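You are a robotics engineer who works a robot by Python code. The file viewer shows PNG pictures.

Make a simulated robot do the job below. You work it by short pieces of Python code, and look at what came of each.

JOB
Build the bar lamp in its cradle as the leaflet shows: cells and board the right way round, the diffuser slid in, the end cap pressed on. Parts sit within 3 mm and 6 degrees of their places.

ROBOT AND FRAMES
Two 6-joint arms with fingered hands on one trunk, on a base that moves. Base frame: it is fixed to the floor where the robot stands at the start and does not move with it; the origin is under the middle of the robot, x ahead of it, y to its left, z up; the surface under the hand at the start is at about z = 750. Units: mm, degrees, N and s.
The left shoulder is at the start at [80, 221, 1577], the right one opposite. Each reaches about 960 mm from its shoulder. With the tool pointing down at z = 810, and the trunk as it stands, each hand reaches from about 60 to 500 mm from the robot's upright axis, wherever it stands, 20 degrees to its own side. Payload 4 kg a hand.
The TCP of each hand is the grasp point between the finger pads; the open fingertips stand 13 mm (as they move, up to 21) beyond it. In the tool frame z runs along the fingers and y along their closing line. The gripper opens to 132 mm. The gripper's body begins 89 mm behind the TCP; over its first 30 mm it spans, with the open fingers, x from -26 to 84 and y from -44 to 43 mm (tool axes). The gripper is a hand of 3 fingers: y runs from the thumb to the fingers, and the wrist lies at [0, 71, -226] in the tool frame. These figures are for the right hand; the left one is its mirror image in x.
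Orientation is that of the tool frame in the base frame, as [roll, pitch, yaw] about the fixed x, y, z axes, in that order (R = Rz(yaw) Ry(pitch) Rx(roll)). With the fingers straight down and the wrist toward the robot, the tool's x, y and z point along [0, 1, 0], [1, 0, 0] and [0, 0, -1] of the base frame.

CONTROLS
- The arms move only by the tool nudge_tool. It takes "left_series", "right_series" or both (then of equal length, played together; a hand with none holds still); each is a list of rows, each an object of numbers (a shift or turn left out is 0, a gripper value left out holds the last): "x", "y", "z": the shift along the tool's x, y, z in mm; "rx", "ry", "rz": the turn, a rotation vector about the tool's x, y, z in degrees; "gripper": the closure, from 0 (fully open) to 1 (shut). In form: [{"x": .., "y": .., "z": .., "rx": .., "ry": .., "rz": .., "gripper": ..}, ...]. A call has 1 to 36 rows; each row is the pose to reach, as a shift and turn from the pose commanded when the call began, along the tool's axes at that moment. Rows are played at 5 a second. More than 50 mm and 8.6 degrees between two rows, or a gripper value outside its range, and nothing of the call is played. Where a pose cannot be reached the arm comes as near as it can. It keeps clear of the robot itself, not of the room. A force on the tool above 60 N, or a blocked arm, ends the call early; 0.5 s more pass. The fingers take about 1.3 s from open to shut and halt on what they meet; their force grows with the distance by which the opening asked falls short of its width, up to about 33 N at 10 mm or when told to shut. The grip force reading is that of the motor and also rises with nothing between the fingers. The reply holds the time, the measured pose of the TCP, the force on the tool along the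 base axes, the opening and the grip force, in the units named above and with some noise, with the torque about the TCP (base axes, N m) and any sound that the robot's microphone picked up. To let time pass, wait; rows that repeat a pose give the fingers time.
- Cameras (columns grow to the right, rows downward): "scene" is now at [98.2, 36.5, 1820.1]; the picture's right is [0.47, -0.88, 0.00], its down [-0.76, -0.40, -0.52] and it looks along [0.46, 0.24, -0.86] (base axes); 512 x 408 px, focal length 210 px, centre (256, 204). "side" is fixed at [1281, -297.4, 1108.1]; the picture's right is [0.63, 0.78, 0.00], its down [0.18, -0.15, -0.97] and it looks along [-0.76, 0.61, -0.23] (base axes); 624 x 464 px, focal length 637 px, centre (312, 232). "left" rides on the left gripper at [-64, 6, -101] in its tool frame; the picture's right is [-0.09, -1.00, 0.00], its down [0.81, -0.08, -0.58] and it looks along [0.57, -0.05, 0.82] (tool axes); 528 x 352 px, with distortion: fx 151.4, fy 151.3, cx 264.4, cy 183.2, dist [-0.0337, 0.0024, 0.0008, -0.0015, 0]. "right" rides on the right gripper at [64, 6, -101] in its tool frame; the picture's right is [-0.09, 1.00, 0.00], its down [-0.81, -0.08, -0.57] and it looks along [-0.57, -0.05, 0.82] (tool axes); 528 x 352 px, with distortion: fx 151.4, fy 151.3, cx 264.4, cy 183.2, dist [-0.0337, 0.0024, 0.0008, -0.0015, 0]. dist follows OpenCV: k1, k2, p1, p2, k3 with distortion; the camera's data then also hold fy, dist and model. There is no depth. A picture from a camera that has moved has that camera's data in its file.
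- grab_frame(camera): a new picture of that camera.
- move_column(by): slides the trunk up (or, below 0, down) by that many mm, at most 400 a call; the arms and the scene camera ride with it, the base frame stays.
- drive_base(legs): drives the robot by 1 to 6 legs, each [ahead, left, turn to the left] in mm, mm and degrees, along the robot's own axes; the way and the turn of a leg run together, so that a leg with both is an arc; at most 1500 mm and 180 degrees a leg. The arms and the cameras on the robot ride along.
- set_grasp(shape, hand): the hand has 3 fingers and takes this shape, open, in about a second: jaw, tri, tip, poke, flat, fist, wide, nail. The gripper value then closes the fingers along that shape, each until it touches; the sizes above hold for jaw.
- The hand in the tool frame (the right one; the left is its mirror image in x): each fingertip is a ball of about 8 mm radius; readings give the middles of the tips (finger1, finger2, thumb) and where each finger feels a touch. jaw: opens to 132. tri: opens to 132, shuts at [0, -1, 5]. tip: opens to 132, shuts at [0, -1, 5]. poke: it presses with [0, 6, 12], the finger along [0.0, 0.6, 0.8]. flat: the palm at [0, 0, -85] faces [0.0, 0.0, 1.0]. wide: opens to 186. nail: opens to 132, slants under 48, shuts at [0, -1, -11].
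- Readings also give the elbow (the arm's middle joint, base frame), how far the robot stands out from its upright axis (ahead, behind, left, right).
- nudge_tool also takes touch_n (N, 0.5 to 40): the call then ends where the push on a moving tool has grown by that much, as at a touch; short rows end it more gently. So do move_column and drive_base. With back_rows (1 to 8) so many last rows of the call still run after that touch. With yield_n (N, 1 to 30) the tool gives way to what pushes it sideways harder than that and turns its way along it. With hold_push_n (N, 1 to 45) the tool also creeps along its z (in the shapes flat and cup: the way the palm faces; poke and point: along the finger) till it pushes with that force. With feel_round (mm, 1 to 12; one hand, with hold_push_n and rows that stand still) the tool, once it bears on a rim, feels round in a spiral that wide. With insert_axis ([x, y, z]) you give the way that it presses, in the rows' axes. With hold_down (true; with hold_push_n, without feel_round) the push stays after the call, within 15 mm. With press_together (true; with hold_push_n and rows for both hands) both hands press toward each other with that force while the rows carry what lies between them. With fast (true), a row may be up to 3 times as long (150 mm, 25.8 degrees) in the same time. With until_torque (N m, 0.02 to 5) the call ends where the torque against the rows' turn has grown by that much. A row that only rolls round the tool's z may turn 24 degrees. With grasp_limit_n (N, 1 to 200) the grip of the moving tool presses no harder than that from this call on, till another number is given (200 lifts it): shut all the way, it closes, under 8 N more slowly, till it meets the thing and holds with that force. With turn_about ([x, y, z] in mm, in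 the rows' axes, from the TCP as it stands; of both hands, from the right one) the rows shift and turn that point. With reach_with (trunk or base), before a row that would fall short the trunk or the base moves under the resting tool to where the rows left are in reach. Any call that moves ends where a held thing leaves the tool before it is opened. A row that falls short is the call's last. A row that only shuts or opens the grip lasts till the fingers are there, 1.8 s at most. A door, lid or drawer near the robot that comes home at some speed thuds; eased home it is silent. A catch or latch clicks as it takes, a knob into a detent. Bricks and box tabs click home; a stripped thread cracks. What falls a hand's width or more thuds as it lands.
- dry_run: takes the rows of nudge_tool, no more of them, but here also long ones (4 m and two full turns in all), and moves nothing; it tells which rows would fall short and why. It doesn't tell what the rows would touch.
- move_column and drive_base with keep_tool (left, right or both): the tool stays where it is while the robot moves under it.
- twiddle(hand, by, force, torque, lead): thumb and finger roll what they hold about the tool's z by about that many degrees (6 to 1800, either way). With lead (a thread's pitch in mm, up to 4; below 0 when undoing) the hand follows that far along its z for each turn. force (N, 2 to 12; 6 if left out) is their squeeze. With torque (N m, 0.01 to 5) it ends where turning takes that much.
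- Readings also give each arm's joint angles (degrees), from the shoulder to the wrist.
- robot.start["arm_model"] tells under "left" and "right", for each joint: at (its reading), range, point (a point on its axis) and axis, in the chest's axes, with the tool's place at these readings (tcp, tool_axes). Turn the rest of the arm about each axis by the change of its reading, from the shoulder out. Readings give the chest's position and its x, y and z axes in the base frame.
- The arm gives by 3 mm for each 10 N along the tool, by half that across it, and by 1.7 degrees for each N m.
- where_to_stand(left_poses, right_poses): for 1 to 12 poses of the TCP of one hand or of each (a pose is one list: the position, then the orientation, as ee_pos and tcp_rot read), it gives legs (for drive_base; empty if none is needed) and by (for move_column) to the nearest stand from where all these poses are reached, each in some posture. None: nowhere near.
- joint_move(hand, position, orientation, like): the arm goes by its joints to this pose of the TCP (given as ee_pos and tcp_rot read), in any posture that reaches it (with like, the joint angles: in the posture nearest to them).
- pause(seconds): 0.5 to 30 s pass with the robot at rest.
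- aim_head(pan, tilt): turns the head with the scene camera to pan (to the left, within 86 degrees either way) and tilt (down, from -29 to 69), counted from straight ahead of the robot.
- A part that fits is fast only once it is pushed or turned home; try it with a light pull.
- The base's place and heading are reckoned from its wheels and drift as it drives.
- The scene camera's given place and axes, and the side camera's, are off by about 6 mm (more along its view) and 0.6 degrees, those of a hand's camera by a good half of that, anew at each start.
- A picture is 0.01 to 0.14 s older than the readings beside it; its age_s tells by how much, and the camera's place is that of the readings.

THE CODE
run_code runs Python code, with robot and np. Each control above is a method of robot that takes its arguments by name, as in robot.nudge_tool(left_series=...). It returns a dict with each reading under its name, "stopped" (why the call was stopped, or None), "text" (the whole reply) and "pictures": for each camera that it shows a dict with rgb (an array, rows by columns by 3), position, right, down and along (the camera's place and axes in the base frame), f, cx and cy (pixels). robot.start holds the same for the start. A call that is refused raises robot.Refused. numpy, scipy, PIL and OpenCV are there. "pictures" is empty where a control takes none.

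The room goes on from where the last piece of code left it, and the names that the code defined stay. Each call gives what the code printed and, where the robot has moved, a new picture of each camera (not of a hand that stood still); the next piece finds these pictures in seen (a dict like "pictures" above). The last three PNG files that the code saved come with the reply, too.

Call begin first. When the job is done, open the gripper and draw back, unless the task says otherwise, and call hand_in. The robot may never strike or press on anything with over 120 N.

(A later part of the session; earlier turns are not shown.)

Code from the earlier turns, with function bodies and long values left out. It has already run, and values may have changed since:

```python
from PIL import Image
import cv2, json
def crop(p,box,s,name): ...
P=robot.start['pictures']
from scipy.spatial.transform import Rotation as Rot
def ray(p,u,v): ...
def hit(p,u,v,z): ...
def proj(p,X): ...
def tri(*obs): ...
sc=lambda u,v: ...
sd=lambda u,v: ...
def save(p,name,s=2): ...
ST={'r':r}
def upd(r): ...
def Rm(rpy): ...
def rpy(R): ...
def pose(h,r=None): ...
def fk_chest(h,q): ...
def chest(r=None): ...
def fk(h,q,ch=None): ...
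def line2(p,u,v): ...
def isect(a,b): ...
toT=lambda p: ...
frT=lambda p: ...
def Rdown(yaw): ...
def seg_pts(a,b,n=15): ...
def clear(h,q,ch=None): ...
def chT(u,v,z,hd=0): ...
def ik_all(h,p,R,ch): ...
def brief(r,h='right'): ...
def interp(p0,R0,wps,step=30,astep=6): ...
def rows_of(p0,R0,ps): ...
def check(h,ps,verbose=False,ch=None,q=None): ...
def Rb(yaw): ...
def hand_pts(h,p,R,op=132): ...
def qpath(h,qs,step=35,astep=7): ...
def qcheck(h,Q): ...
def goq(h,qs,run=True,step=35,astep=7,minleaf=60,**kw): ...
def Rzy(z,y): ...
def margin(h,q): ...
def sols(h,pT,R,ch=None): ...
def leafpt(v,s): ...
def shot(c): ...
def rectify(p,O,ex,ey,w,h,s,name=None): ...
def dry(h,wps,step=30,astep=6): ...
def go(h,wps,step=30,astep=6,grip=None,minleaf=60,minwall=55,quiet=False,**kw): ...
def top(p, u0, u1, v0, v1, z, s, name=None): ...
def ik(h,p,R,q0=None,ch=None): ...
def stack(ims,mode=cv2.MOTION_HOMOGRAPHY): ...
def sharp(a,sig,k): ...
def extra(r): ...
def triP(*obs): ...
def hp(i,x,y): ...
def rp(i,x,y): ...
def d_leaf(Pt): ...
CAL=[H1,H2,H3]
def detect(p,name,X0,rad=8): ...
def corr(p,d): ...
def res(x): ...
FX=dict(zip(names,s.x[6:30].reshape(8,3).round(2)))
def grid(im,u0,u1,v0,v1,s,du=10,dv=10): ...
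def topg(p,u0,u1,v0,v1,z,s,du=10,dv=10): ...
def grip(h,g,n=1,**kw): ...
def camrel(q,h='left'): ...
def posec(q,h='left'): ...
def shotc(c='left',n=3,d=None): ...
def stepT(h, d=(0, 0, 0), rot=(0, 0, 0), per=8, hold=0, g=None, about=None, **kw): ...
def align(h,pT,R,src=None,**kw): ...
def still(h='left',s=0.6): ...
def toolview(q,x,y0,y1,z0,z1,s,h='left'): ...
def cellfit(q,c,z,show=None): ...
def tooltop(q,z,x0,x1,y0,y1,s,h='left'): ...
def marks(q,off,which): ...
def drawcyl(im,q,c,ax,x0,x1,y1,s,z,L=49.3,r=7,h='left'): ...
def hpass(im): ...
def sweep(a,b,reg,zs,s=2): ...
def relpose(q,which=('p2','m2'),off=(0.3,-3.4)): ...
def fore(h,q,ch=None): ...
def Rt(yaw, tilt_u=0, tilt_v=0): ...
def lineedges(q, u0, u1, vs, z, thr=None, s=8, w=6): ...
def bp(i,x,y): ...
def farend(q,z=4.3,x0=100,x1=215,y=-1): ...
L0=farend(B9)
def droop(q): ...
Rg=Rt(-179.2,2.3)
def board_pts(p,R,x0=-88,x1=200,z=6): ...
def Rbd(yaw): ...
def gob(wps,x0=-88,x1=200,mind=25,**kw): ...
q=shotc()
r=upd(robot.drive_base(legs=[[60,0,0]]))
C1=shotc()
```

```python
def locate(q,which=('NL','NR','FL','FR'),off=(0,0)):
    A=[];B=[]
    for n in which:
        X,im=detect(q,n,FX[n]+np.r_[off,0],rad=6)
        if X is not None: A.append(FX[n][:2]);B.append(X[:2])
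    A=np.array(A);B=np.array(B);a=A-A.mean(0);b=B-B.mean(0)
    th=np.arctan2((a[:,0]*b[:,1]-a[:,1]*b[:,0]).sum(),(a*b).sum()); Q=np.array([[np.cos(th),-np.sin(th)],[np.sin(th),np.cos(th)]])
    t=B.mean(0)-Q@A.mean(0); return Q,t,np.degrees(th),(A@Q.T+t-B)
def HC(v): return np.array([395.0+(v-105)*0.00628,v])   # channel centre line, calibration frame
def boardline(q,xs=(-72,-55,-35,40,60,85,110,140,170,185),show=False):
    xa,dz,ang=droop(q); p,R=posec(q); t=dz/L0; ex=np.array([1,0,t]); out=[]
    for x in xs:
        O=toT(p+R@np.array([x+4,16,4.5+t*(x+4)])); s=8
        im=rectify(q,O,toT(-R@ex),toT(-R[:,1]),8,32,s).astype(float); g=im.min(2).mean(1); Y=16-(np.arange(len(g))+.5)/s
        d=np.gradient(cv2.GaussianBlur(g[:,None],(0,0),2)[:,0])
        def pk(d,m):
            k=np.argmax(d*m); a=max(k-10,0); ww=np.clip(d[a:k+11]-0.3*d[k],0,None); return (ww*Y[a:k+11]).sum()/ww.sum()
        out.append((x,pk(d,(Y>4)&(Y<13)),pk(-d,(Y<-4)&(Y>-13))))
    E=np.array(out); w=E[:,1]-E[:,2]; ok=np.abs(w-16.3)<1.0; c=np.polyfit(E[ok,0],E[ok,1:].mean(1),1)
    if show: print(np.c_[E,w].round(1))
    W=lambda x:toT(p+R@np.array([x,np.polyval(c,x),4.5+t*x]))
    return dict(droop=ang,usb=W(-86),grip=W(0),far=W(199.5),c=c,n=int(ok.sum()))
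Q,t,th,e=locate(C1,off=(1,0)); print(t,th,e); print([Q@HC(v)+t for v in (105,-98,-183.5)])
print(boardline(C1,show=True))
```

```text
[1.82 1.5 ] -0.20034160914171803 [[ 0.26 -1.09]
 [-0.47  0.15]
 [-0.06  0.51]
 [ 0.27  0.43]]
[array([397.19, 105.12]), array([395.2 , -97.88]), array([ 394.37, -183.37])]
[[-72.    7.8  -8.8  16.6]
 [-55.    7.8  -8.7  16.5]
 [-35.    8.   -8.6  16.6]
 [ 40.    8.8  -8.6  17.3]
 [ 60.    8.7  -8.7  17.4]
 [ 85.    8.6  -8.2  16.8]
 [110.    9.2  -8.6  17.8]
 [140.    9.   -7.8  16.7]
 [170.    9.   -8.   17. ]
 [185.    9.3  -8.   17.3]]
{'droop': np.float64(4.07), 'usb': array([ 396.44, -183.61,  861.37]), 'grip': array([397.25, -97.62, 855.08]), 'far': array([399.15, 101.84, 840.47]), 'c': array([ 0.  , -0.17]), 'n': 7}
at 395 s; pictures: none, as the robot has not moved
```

```python
r=stepT('left',(-2.0,-0.5,-33),per=5,touch_n=2.5)
def rims(q,vs,u0=395.5,z=794,w=8):
    # outer edges of the two rims -> centre
    out=[]
    for v in vs:
        s=8; im=top(q,u0-20,u0+20,v-w/2,v+w/2,z,s).astype(float); g=im[...,2].mean(1); U=u0+20-(np.arange(len(g))+.5)/s
        d=np.gradient(cv2.GaussianBlur(g[:,None],(0,0),2)[:,0])
        def pk(d,m):
            k=np.argmax(d*m); a=max(k-8,0); ww=np.clip(d[a:k+9]-0.3*d[k],0,None); return (ww*U[a:k+9]).sum()/ww.sum()
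        a=pk(d,(U>u0+11.5)&(U<u0+17)); b=pk(-d,(U<u0-11.5)&(U>u0-17)); out.append((v,a,b,(a+b)/2,a-b))
    return np.array(out)
C2=shotc(); print(boardline(C2,show=True)); Q,t,th,e=locate(C2,off=(1.5,0)); print(th,e,[Q@HC(v)+t for v in (105,-98,-183.5)])
print(rims(C2,[-175,-160,-150,-20,0,20,40,55]))
Image.fromarray(np.vstack([topg(C2,365,425,-200,0,794,6.5),topg(C2,365,425,-60,140,794,6.5)])).save('a.png')
crop(shot('side'),(160,210,260,310),9,'b.png')
```

```text
> left_touch: [[-11.1, 7.5, 4.8], [12.5, 8.4, 5.0], [0.4, -7.9, 3.3]]
[[-72.    7.7  -8.8  16.5]
 [-55.    7.8  -8.8  16.6]
 [-35.    7.9  -8.4  16.3]
 [ 40.    7.9  -8.6  16.5]
 [ 60.    8.1  -8.6  16.7]
 [ 85.    8.2  -8.7  16.9]
 [110.    8.5  -8.7  17.2]
 [140.    8.9  -7.8  16.6]
 [170.    8.9  -8.3  17.2]
 [185.    9.3  -7.1  16.3]]
{'droop': np.float64(4.22), 'usb': array([ 393.11, -183.64,  830.24]), 'grip': array([394.02, -97.65, 823.87]), 'far': array([396.12, 101.84, 809.11]), 'c': array([ 0.  , -0.32]), 'n': 10}
-0.05648058212807411 [[-2.31 -0.98]
 [-0.04  0.67]
 [ 2.37 -0.88]
 [-0.01  1.19]] [array([397.09, 105.87]), array([395.62, -97.13]), array([ 394.99, -182.63])]
[[-175.    408.08  381.02  394.55   27.07]
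 [-160.    408.09  381.27  394.68   26.82]
 [-150.    408.3   381.36  394.83   26.94]
 [ -20.    410.38  383.71  397.04   26.67]
 [   0.    410.41  383.63  397.02   26.78]
 [  20.    410.9   383.94  397.42   26.97]
 [  40.    410.92  384.05  397.48   26.88]
 [  55.    410.55  384.4   397.47   26.15]]
at 398 s; pictures: scene, left, side, a.png, b.png
```

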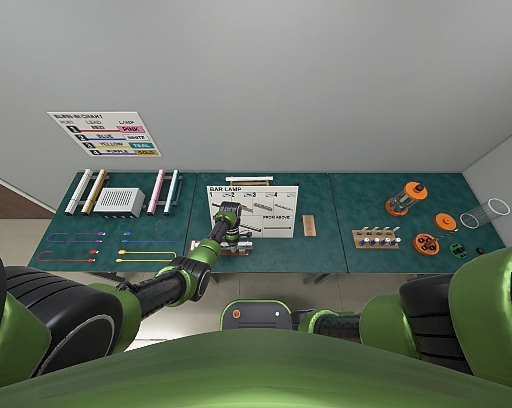

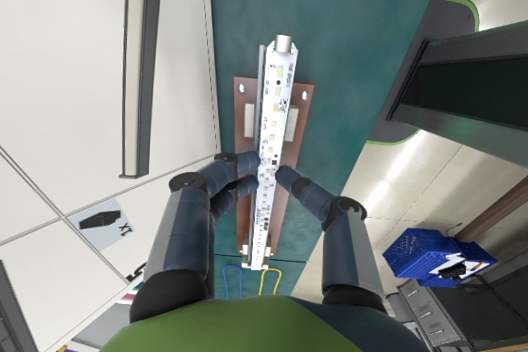

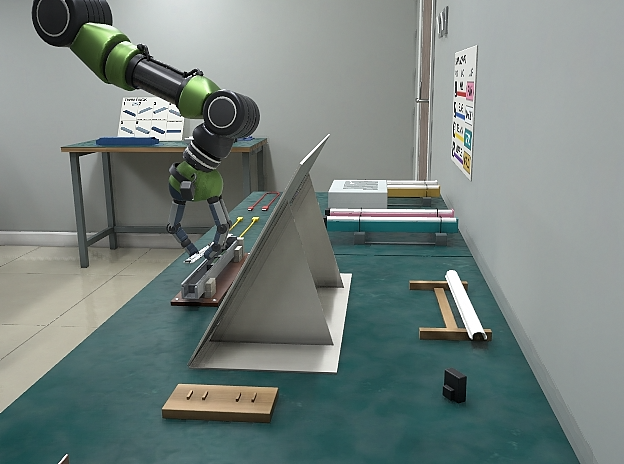

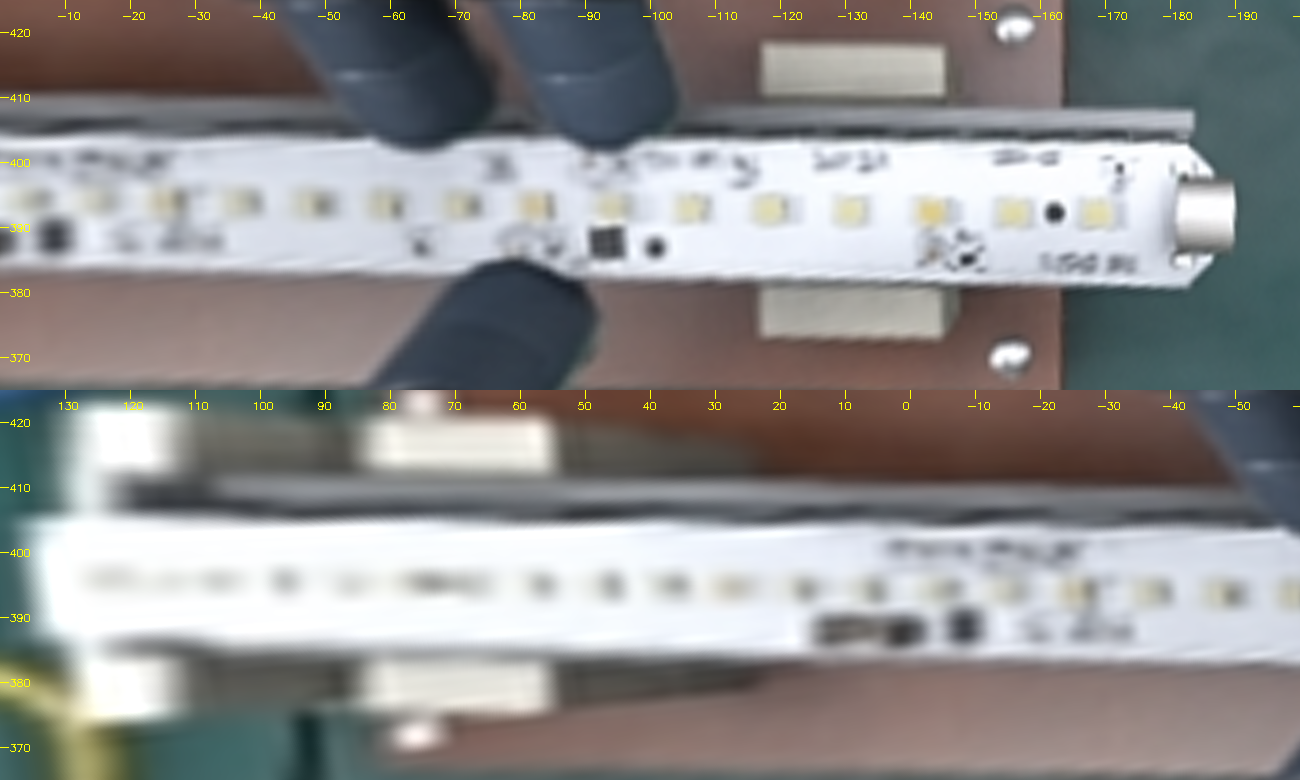

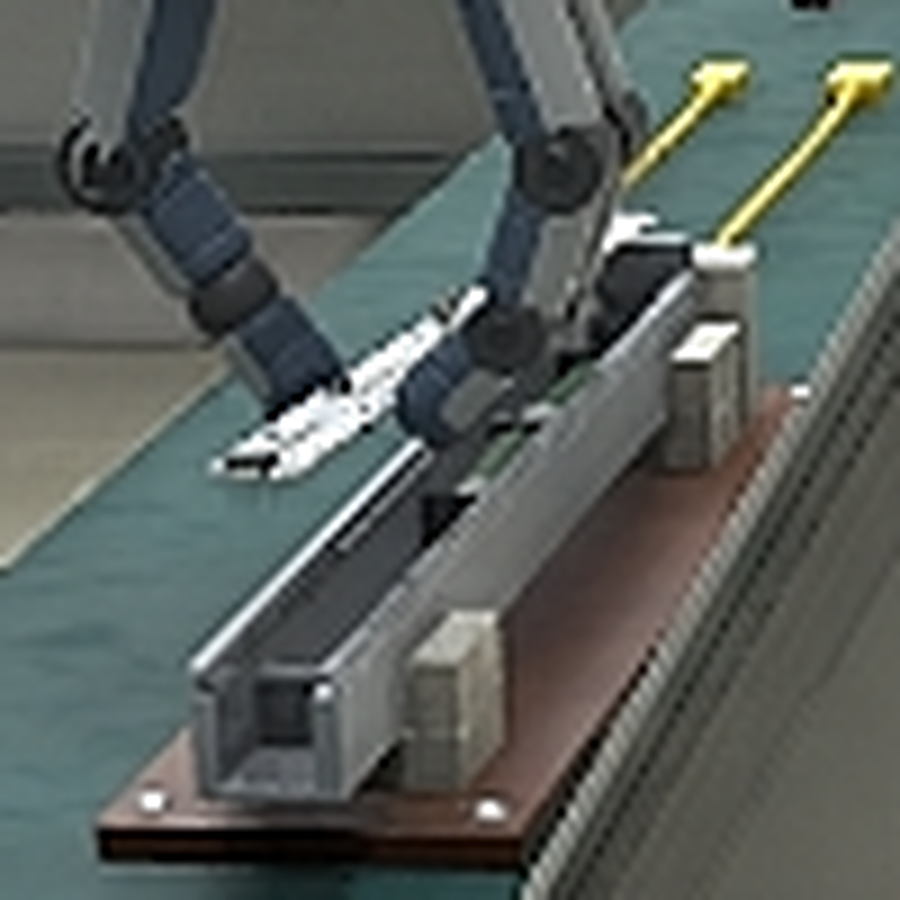

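```python
r=stepT('left',(1.8,0.5,-8),rot=(-1.2,0,0),per=2,hold=1,touch_n=2.5)
C3=shotc(); print(boardline(C3))
print(rims(C3,[-175,-160,-150,-20,0,20,40,55]))
Image.fromarray(np.vstack([topg(C3,365,425,-200,0,794,6.5),topg(C3,365,425,-60,140,794,6.5)])).save('a.png')
crop(shot('side'),(160,210,260,310),9,'b.png')
```

```text
> left_touch: [[-11.1, 7.5, 4.8], [11.6, 8.2, 5.2], [-0.3, -7.6, 3.4]]
{'droop': np.float64(4.17), 'usb': array([ 395.08, -182.28,  823.96]), 'grip': array([395.89, -96.42, 815.99]), 'far': array([397.79, 102.74, 797.52]), 'c': array([ 0.01, -0.23]), 'n': 10}
[[-175.    408.    383.8   395.9    24.2 ]
 [-160.    407.99  384.06  396.03   23.94]
 [-150.    408.04  384.19  396.11   23.85]
 [ -20.    409.92  382.65  396.29   27.26]
 [   0.    409.99  382.88  396.44   27.1 ]
 [  20.    410.3   383.04  396.67   27.25]
 [  40.    410.6   383.08  396.84   27.52]
 [  55.    410.5   383.64  397.07   26.86]]
at 400 s; pictures: scene, left, side, a.png, b.png
```

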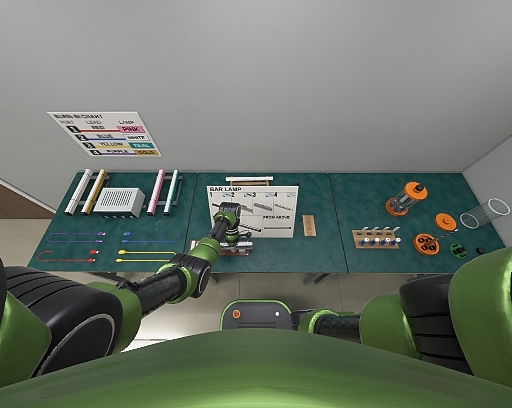

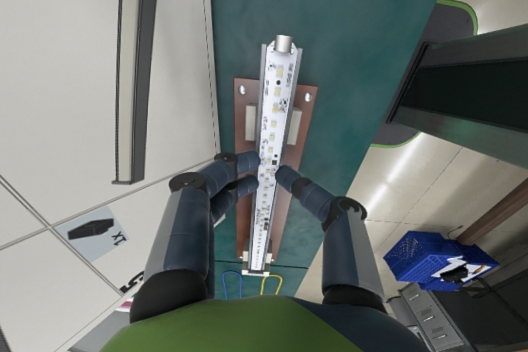

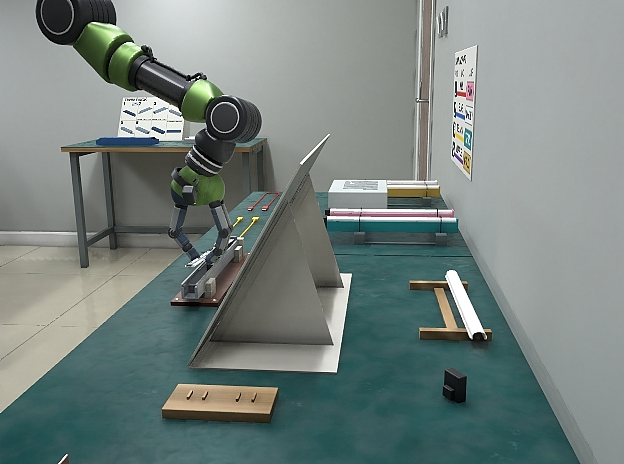

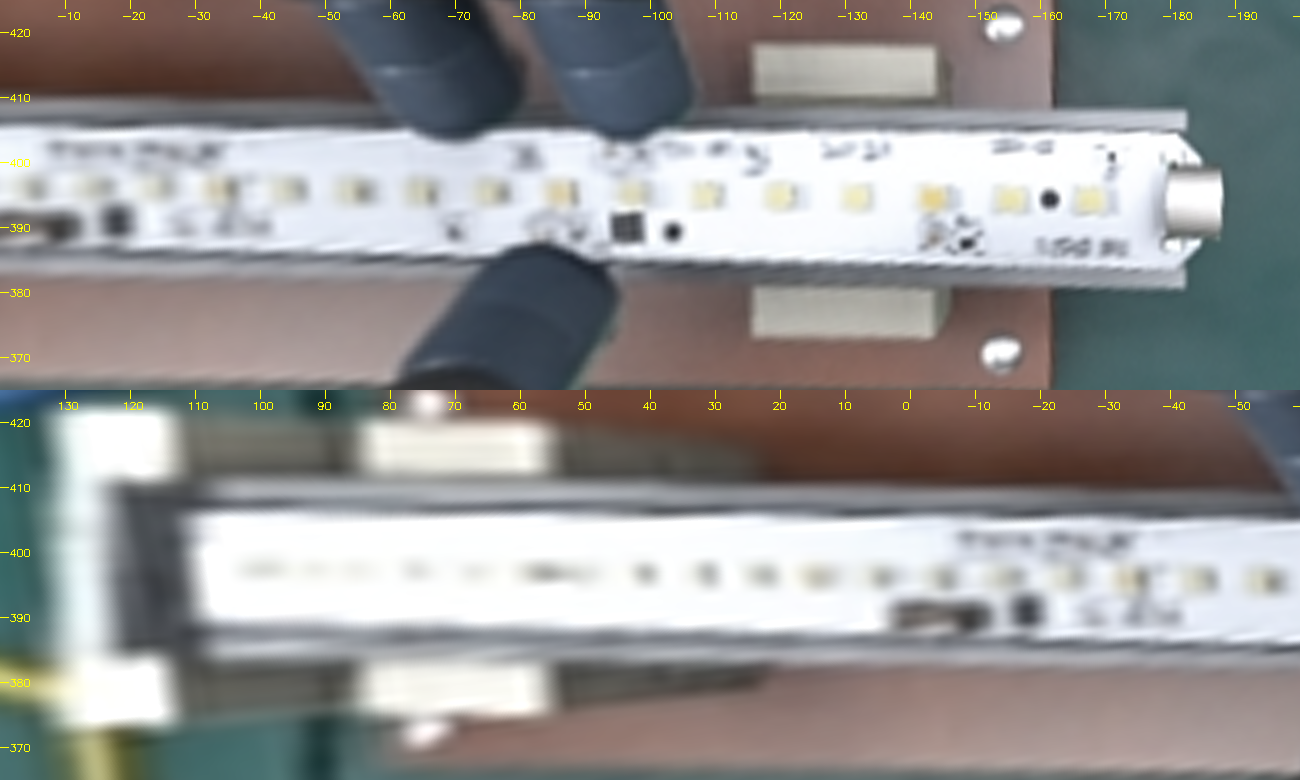

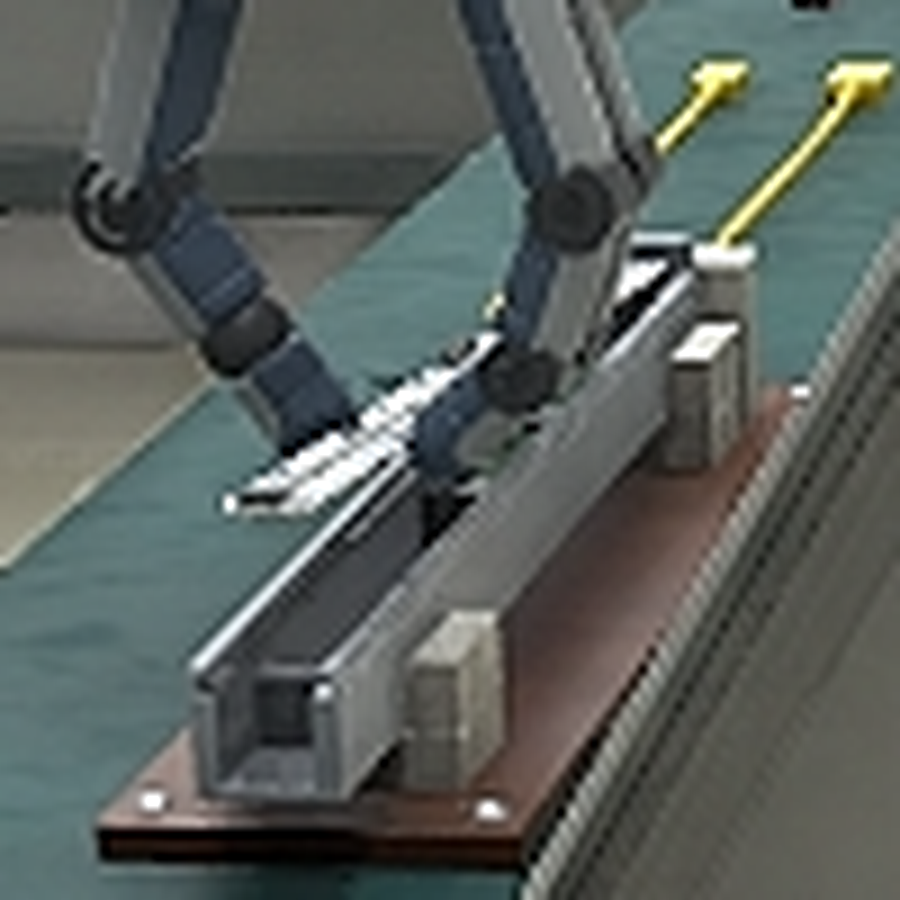

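```python
r=stepT('left',(-0.6,0,-5),rot=(0,0,-0.12),per=1.5,hold=1,touch_n=2.5)
C4=shotc(); print(boardline(C4)); print(rims(C4,[-175,-150,0,40]))
r=stepT('left',(0,0,-9),per=0.5,touch_n=2); brief(r,'left')
C5=shotc(); print(boardline(C5)); print(rims(C5,[-175,-150,0,40])); extra(ST['r'])
Image.fromarray(np.vstack([topg(C5,365,425,-200,0,794,6.5),topg(C5,365,425,-60,140,794,6.5),topg(C5,365,425,-60,140,788,6.5)])).save('a.png')
crop(shot('side'),(160,210,260,310),9,'b.png')
```

```text
> left_touch: [[-12.0, 7.5, 4.9], [11.3, 8.4, 4.8], [-0.7, -8.1, 3.7]]
{'droop': np.float64(4.17), 'usb': array([ 393.  , -183.68,  818.23]), 'grip': array([393.89, -97.82, 810.34]), 'far': array([395.96, 101.36, 792.04]), 'c': array([ 0.  , -0.22]), 'n': 9}
[[-175.    406.5   382.3   394.4    24.19]
 [-150.    406.6   382.75  394.68   23.85]
 [   0.    408.49  381.67  395.08   26.82]
 [  40.    408.99  382.07  395.53   26.92]]
  > left_touch: [[-12.7, 8.4, 4.5], [10.5, 8.1, 5.0], [-0.3, -7.7, 4.2]]
  > stopped in row 18 (left hand): the force on the tool changed by as much as was asked; the commanded pose now lies on the row's line, as far along as the tool got
left T [394.57 -97.72 807.9 ] rpyT [177.8   1.1  89.8] F [ 0.78  1.2  -0.2 ] op 14.0 gf 6.1 q [-14.9, 16.8, 0.0, 46.1, 10.1, -99.3, 12.9] stop stopped in row 18 (left hand): the force on the tool changed by as much as was asked; the commanded pose now lies on the row's line, as far along as the tool got
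{'droop': np.float64(3.29), 'usb': array([ 395.02, -183.4 ,  809.51]), 'grip': array([395.4 , -97.49, 803.1 ]), 'far': array([396.28, 101.78, 788.23]), 'c': array([ 0.  , -0.06]), 'n': 10}
[[-175.    407.2   380.2   393.7    27.  ]
 [-150.    407.36  380.56  393.96   26.81]
 [   0.    409.76  382.41  396.08   27.35]
 [  40.    410.17  382.87  396.52   27.3 ]]
  > left_mean force: [0.43, -0.08, 0.74]
  > left_touch: [[-11.2, 8.0, 5.4], [12.0, 7.8, 5.3], [-0.1, -10.7, 5.7]]
  > right_mean force: [-0.03, -0.15, 0.18]
at 406 s; pictures: scene, left, side, a.png, b.png
```

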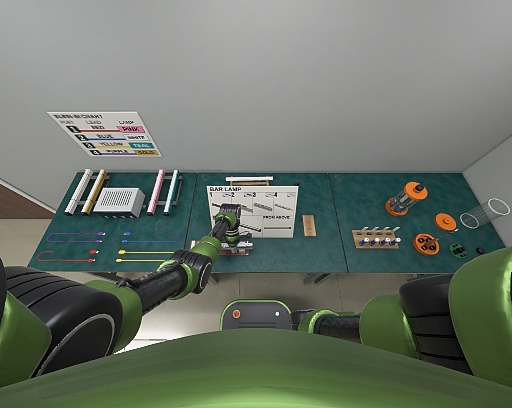

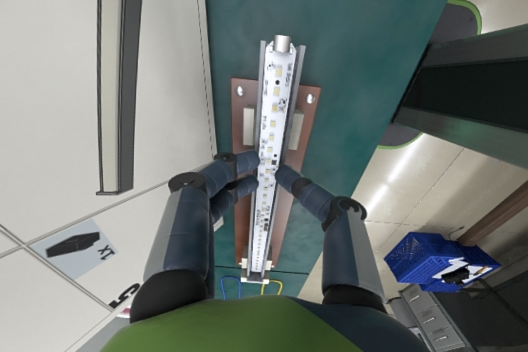

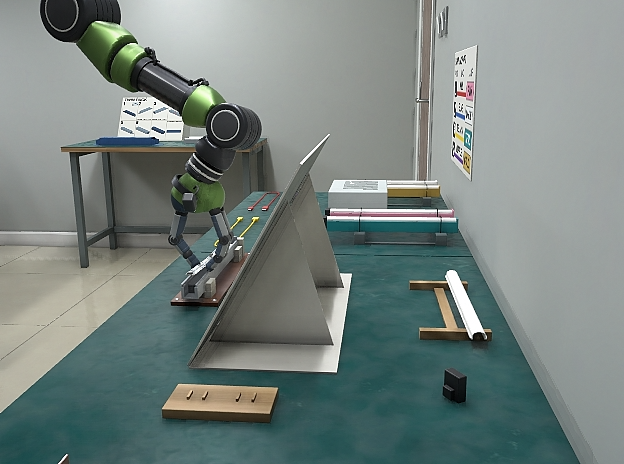

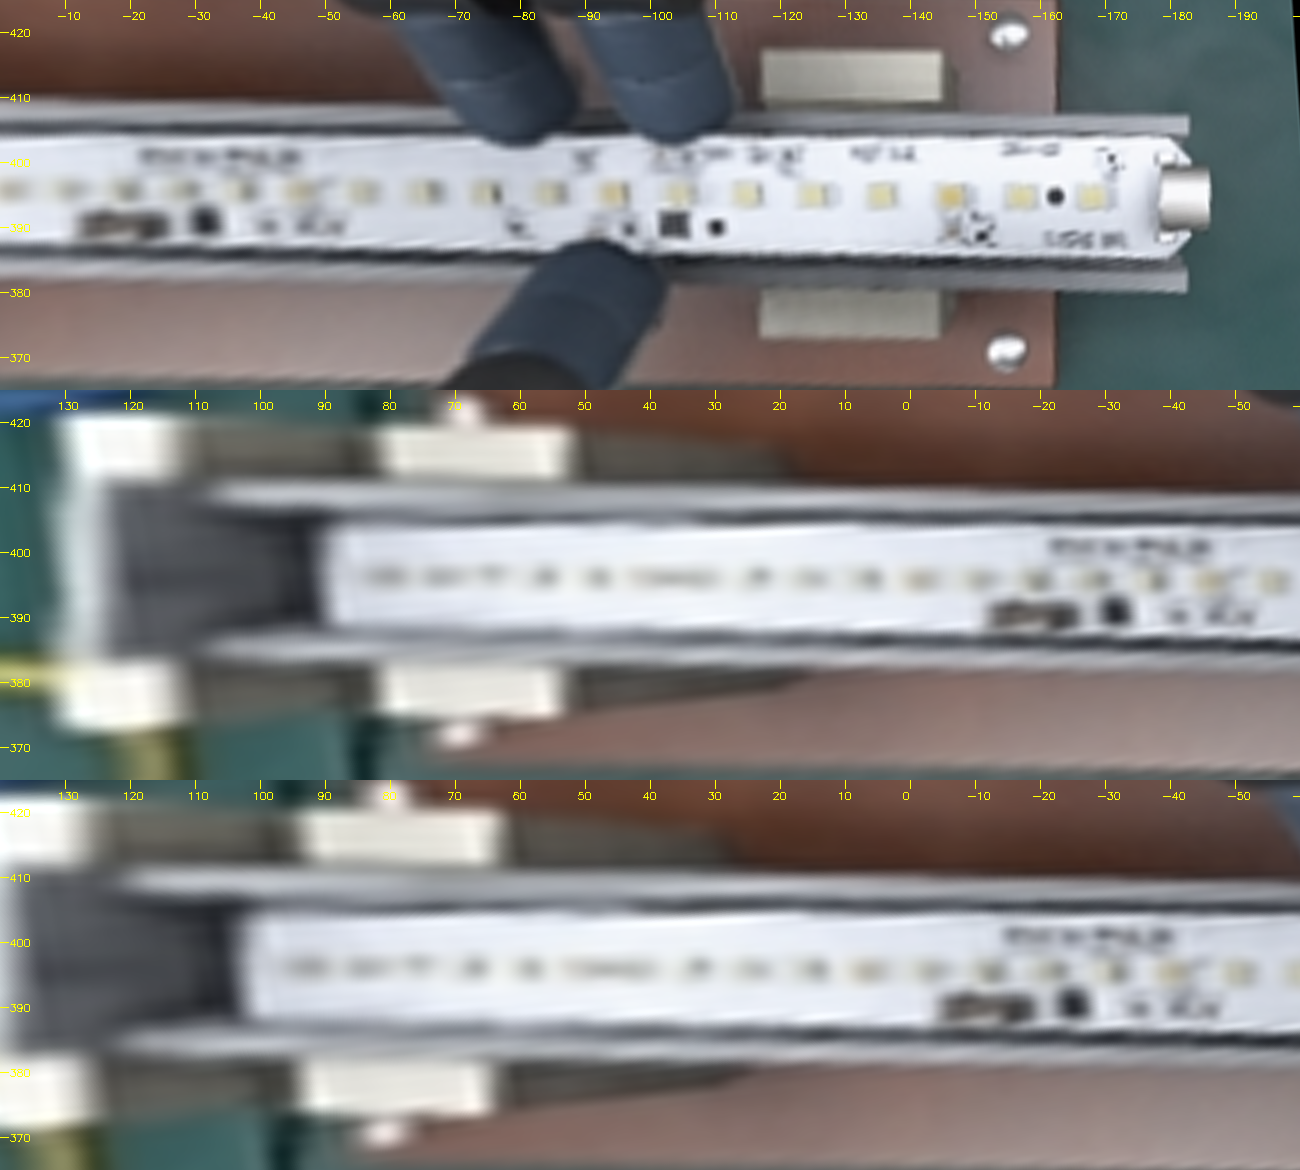

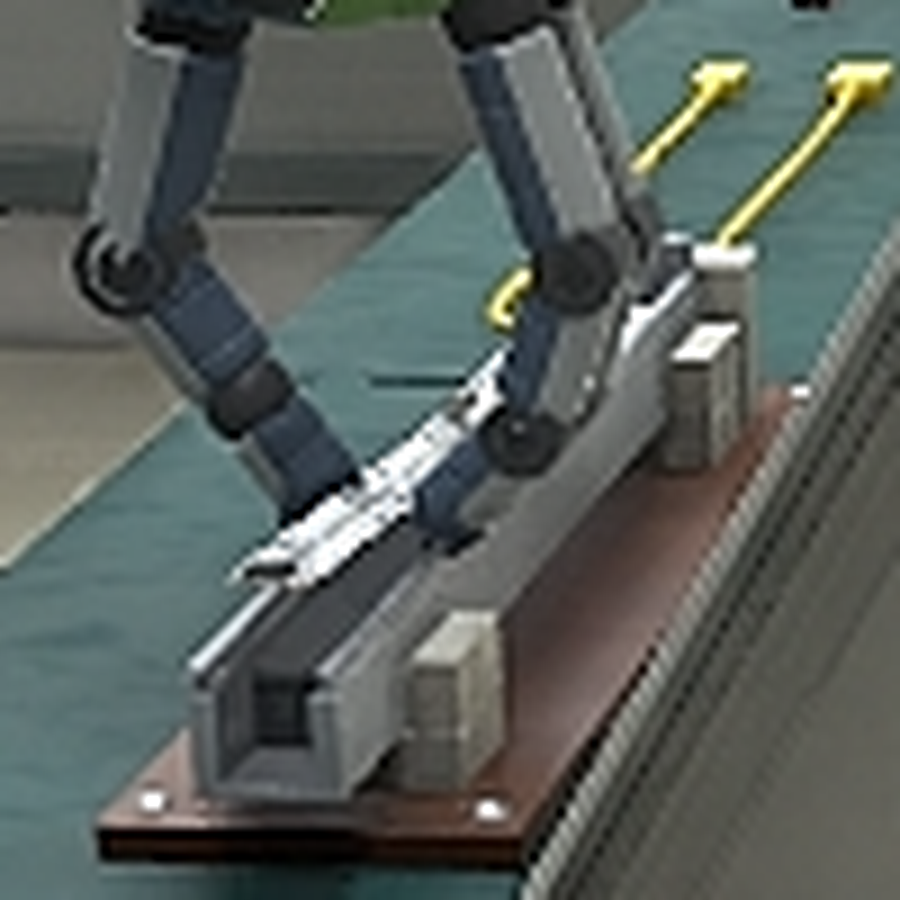

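```python
r=stepT('left',(0,0,0.7),hold=1)
r=stepT('left',(-0.7,1.6,0),rot=(0,0,-0.42),per=0.6,hold=1,touch_n=3)
C6=shotc(); b=boardline(C6); print(b); Rr_=rims(C6,[-175,-165,-150,-20,0,20,40]); print(Rr_); c=np.polyfit(Rr_[:,0],Rr_[:,3],1); print('offsets',[round(b[k][0]-np.polyval(c,b[k][1]),2) for k in ('usb','grip','far')]); extra(ST['r'])
Image.fromarray(np.vstack([topg(C6,365,425,-200,0,794,6.5),topg(C6,365,425,-60,140,794,6.5)])).save('a.png')
```

```text
> left_touch: [[-12.5, 7.7, 5.2], [10.6, 8.0, 4.9], [-0.5, -8.7, 4.2]]
  > left_touch: [[-12.2, 7.6, 4.6], [11.0, 7.7, 5.3], [0.5, -7.6, 3.5]]
{'droop': np.float64(3.77), 'usb': array([ 394.77, -182.06,  812.08]), 'grip': array([395.37, -96.19, 804.75]), 'far': array([396.77, 103.02, 787.75]), 'c': array([-0.01, -0.01]), 'n': 10}
[[-175.    407.88  380.7   394.29   27.18]
 [-165.    408.    380.82  394.41   27.18]
 [-150.    408.05  380.99  394.52   27.06]
 [ -20.    409.87  382.59  396.23   27.27]
 [   0.    409.86  382.82  396.34   27.04]
 [  20.    410.38  382.85  396.61   27.53]
 [  40.    410.3   383.19  396.74   27.11]]
offsets [np.float64(0.57), np.float64(0.16), np.float64(-0.8)]
  > left_mean force: [-0.19, 0.03, -0.24]
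  > left_touch: [[-12.4, 7.6, 4.7], [11.1, 7.7, 5.4], [-0.4, -8.5, 4.6]]
  > right_mean force: [-0.08, -0.11, -0.17]
at 408 s; pictures: scene, side, a.png
```

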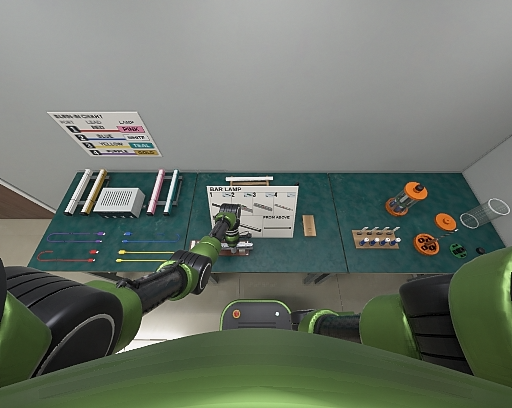

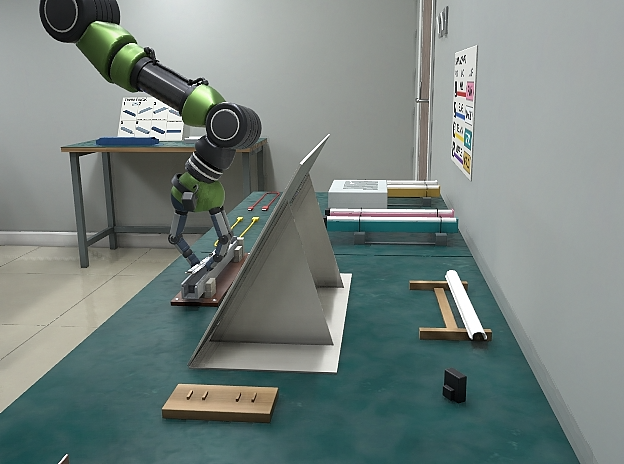

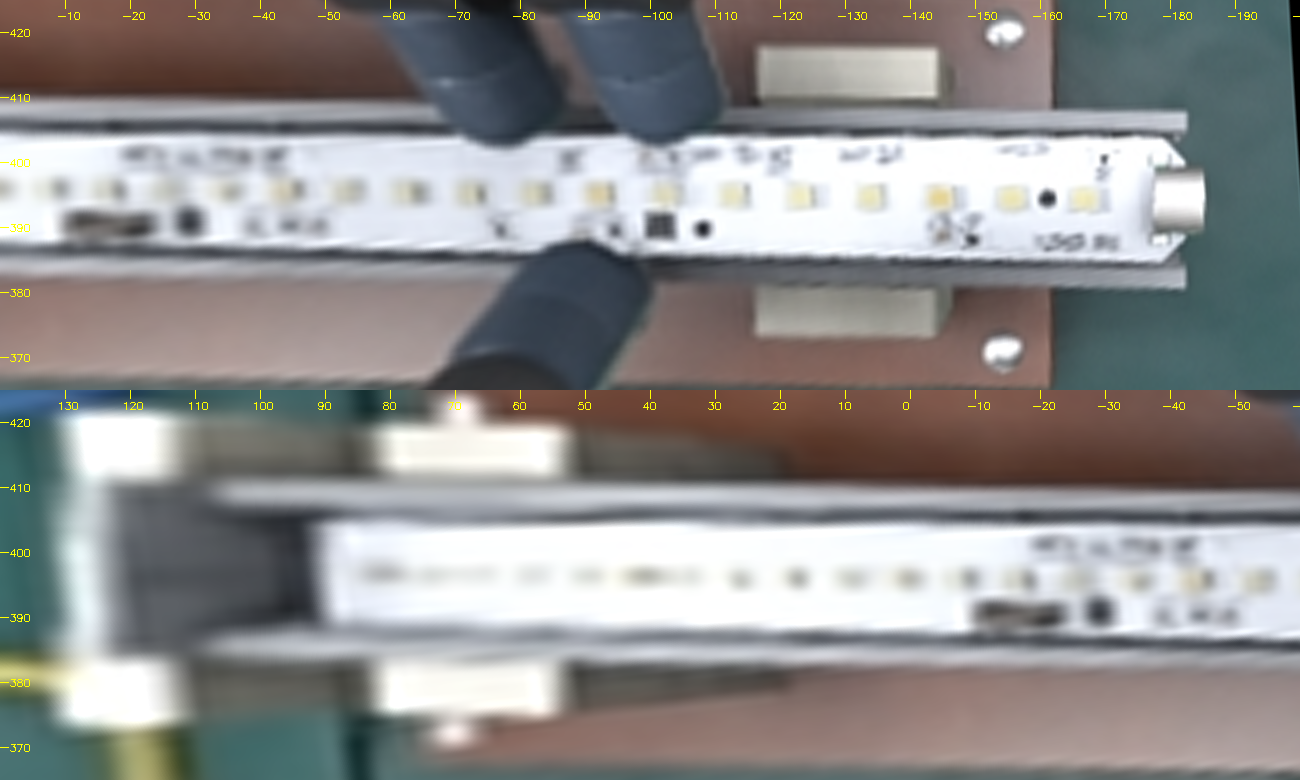

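```python
r=stepT('left',(-0.35,0,-0.6),rot=(0,0,-0.12),hold=2)
C7=shotc(); b=boardline(C7); Rr_=rims(C7,[-175,-165,-150,-20,0,20,40]); c=np.polyfit(Rr_[:,0],Rr_[:,3],1); o=[round(b[k][0]-np.polyval(c,b[k][1]),2) for k in ('usb','grip','far')]; print('offsets',o)
assert abs(o[0])<0.8
r=grip('left',0.8,n=2); extra(r); brief(r,'left')
C8=shotc()
Image.fromarray(np.vstack([topg(C8,365,425,-200,0,788,6.5),topg(C8,365,425,-60,140,788,6.5)])).save('a.png')
crop(shotc('side'),(160,210,260,310),9,'b.png')
```

```text
> left_mean force: [-0.36, -0.22, 0.39]
  > left_touch: [[-12.0, 8.0, 5.3], [11.6, 8.2, 6.3], [0.9, -7.9, 4.2]]
  > right_mean force: [0.2, -0.03, 0.2]
offsets [np.float64(0.43), np.float64(0.06), np.float64(-0.82)]
  > left_mean force: [-0.09, -0.01, 0.12]
  > right_mean force: [-0.05, -0.04, -0.08]
left T [395.2  -96.94 807.6 ] rpyT [177.9   1.   89.4] F [ 0.07  0.49 -0.6 ] op 26.8 gf 0.0 q [-14.8, 16.6, 0.0, 46.4, 9.7, -99.6, 12.4] stop None
at 412 s; pictures: scene, left, side, a.png, b.png
```

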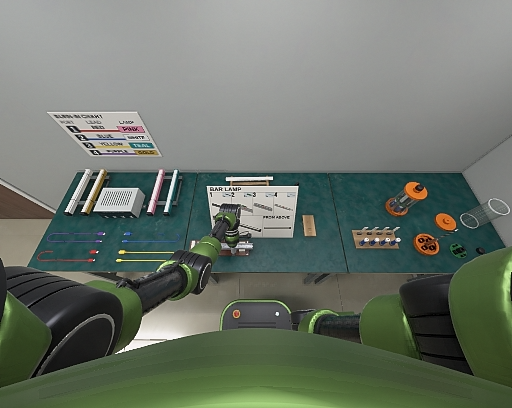

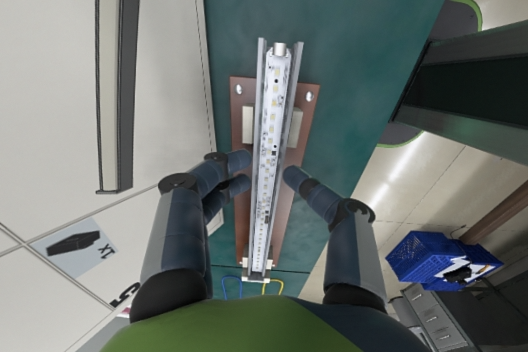

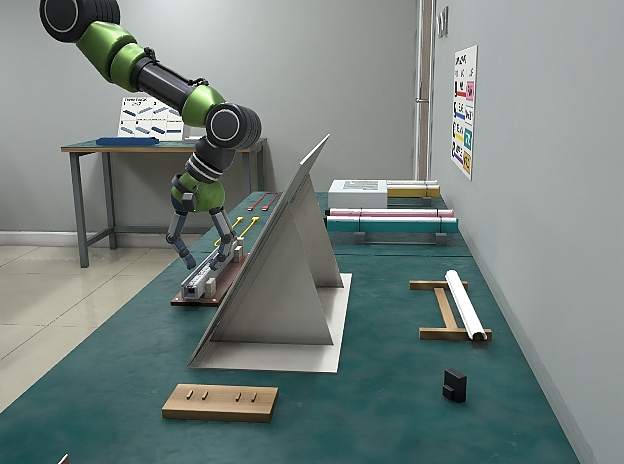

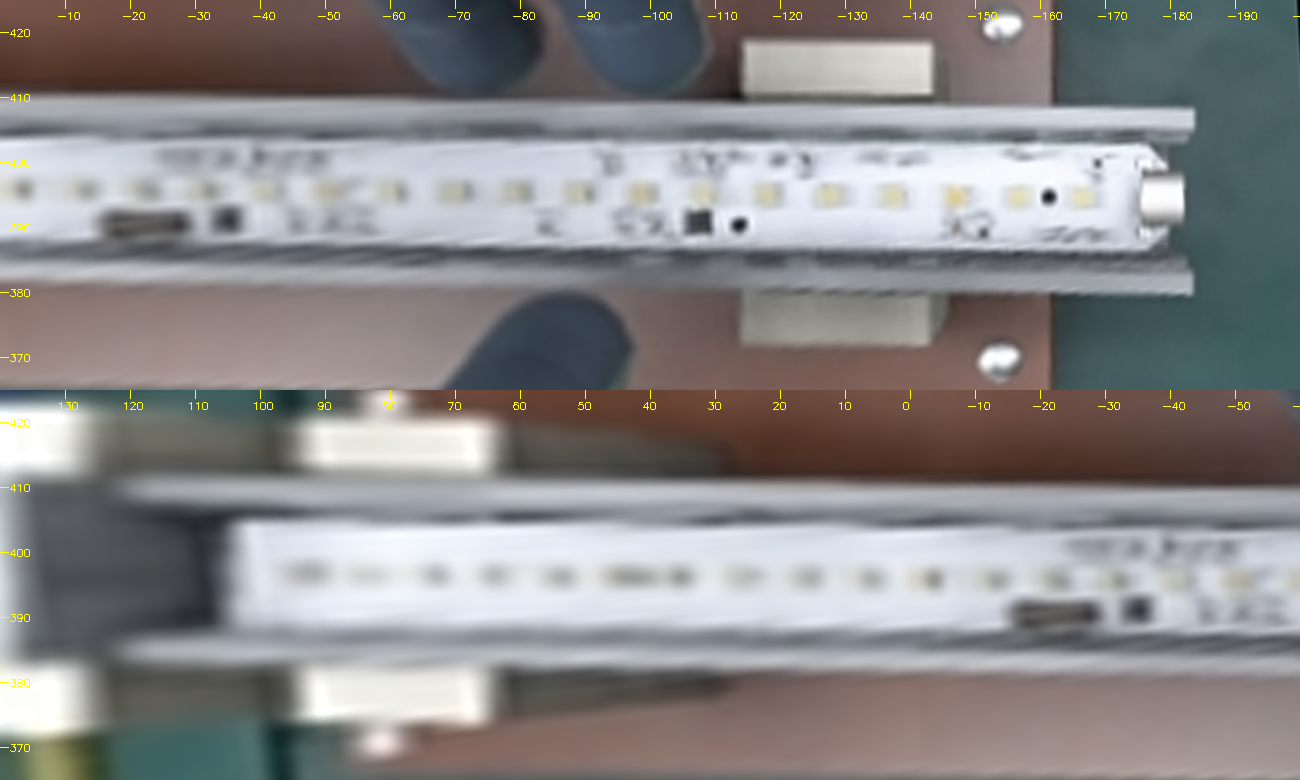

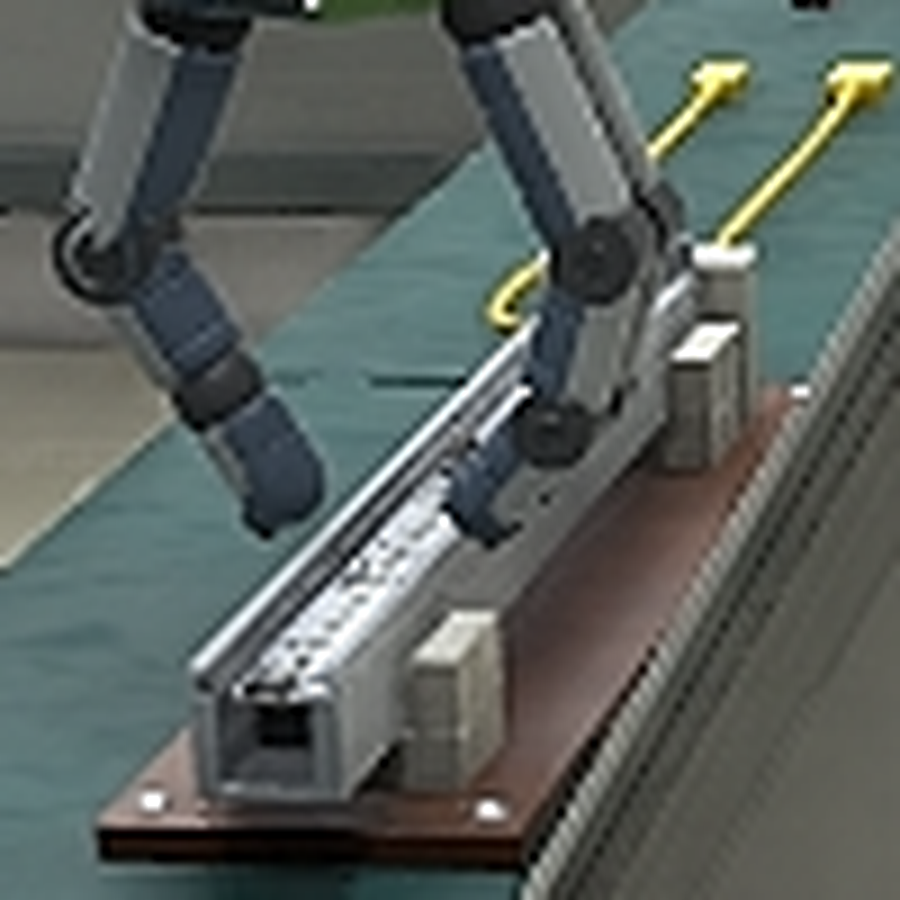

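```python
r=stepT('left',(0,0,25),per=6)
r=go('left',[(frT((395,10,830)),Rt(0,-2))],quiet=True); C9=shotc()
r=go('left',[(frT((395,130,830)),Rt(0,-2))],quiet=True); C10=shotc()
Image.fromarray(np.vstack([topg(q,375,420,-40,130,788,7.5) for q in (C9,C10)])).save('a.png')
c0,A0=chest()
for cz in (1400,1350,1300,1250):
    ch=(np.r_[c0[:2],cz],A0)
    for pT,R in [((390,-150,828),Rt(0,0,-60)),((390,-150,860),Rt(0,-15,-40))]:
        q,e=ik('left',frT(pT),R,[-30,30,0,50,60,-90,30],ch); print(cz,pT,q.round(),round(e,1),clear('left',q,ch))
```

```text
1400 (390, -150, 828) [ -41.   49.    0.    2.   -6. -115.   65.] 21.1 (92, 456)
1400 (390, -150, 860) [ -41.   46.    0.   16.   -7. -115.   60.] 92.3 (90, 435)
1350 (390, -150, 828) [ -41.   51.    0.    2.   -6. -115.   67.] 58.0 (66, 444)
1350 (390, -150, 860) [ -40.   56.    0.    2.   -6. -114.   61.] 112.7 (67, 414)
1300 (390, -150, 828) [ -40.   53.    0.    2.   -6. -115.   69.] 98.1 (41, 431)
1300 (390, -150, 860) [ -40.   59.    0.    2.   -6. -115.   62.] 136.7 (45, 401)
1250 (390, -150, 828) [ -40.   55.    0.    2.   -6. -115.   71.] 137.7 (17, 417)
1250 (390, -150, 860) [ -40.   62.    0.    2.   -6. -115.   64.] 165.0 (24, 387)
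at 418 s; pictures: scene, left, side, a.png
```

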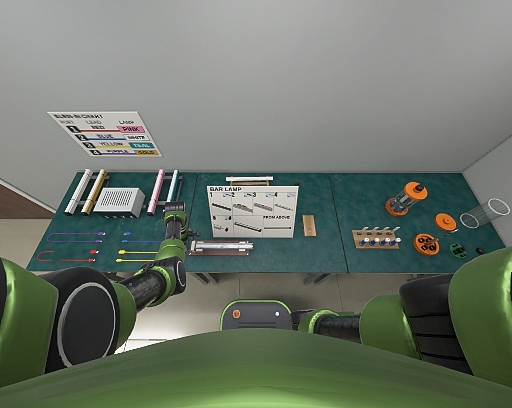

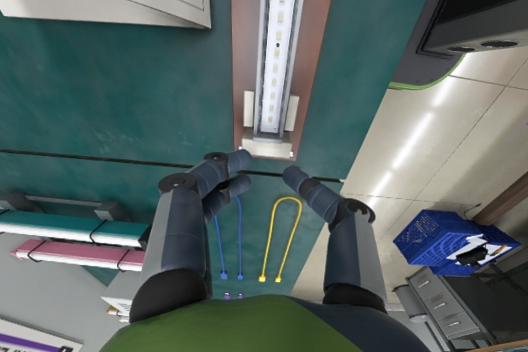

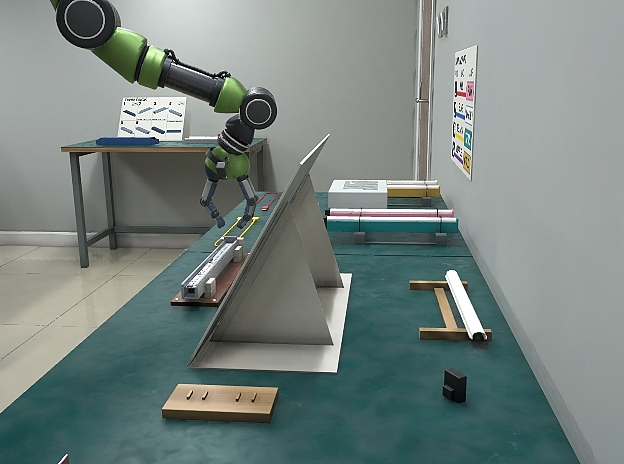

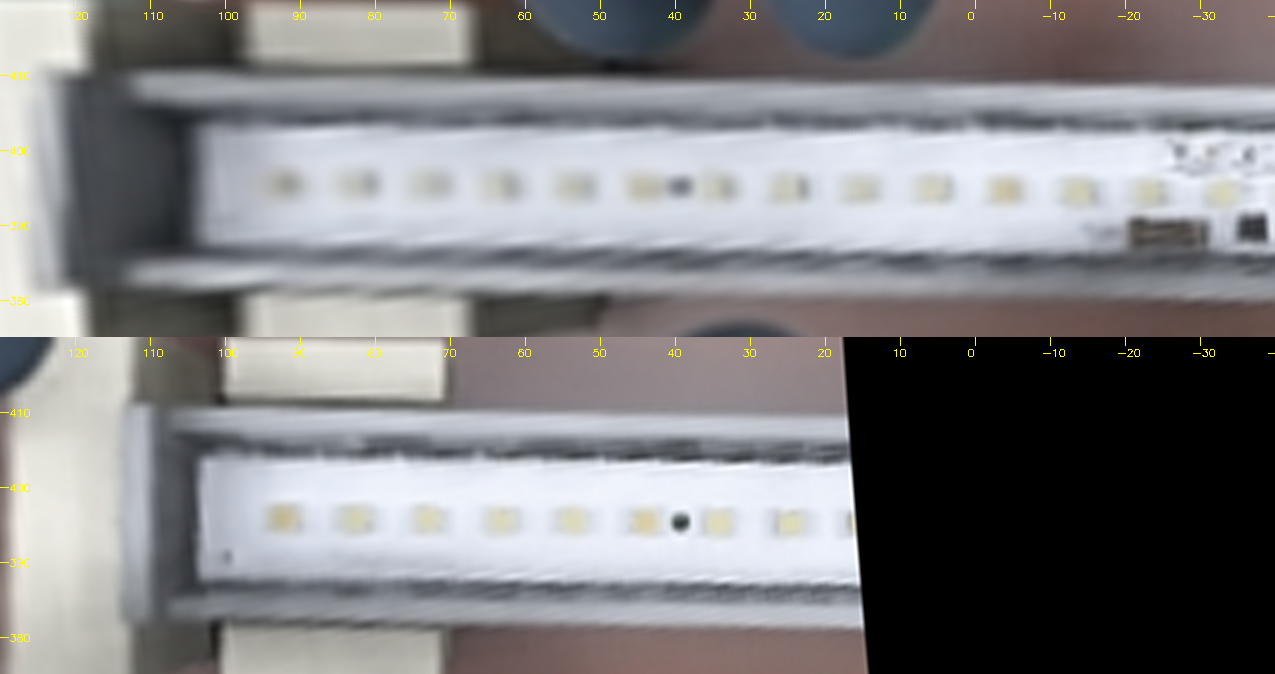

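```python
r=go('left',[(frT((390,130,860)),Rt(-20,-4))],quiet=True)
r=upd(robot.drive_base(legs=[[40,-240,0]])); print(toT([*r['robot x, y, heading'][:2],0]),r['robot x, y, heading'],r['stopped']); extra(r); brief(r,'left')
c0,A0=chest()
for cz in (1576,1500,1450,1400):
    ch=(np.r_[c0[:2],cz],A0)
    for pT,R in [((390,-150,828),Rt(0,0,-60)),((390,-150,850),Rt(0,-15,-40)),((390,-150,828),Rt(-25,-20,-55))]:
        q,e=ik('left',frT(pT),R,[-10,20,0,50,30,-90,50],ch); print(cz,pT,q.round(),round(e,1),clear('left',q,ch))
```

```text
[   2.05 -444.56    0.  ] [315.8, -312.9, 44.8] None
left T [ 432.25 -114.62  859.1 ] rpyT [176.   -1.7  70.4] F [-0.57 -0.14  0.9 ] op 26.9 gf 0.1 q [12.3, 7.5, 0.0, 69.0, -20.2, -106.5, -31.8] stop None
1576 (390, -150, 828) [-17.  26.   0.  12. -27. -99.  51.] 24.8 (115, 466)
1576 (390, -150, 850) [ -12.   -0.    0.   67.  -26. -103.   29.] 0.0 (181, 505)
1576 (390, -150, 828) [-23.  21.   0.  14. -41. -96.  41.] 0.0 (149, 521)
1500 (390, -150, 828) [ -17.   20.    0.   33.  -30. -115.   45.] 17.1 (71, 441)
1500 (390, -150, 850) [ -12.   -5.    0.   86.  -29. -115.   23.] 1.3 (182, 506)
1500 (390, -150, 828) [ -22.    2.    0.   61.  -47. -115.   21.] 6.4 (148, 521)
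1450 (390, -150, 828) [ -17.   30.    0.   17.  -28. -115.   50.] 55.8 (24, 409)
1450 (390, -150, 850) [ -11.   -9.    0.   96.  -31. -115.   18.] 31.5 (185, 522)
1450 (390, -150, 828) [ -20.   -4.    0.   76.  -52. -115.   12.] 35.3 (152, 530)
1400 (390, -150, 828) [ -17.   40.    0.    2.  -27. -114.   53.] 84.3 (0, 383)
1400 (390, -150, 850) [  -9.  -13.    0.  105.  -34. -115.   12.] 58.4 (190, 540)
1400 (390, -150, 828) [ -17.   -9.    0.   89.  -57. -115.    3.] 56.3 (161, 541)
at 422 s; pictures: scene, right, left, side
```

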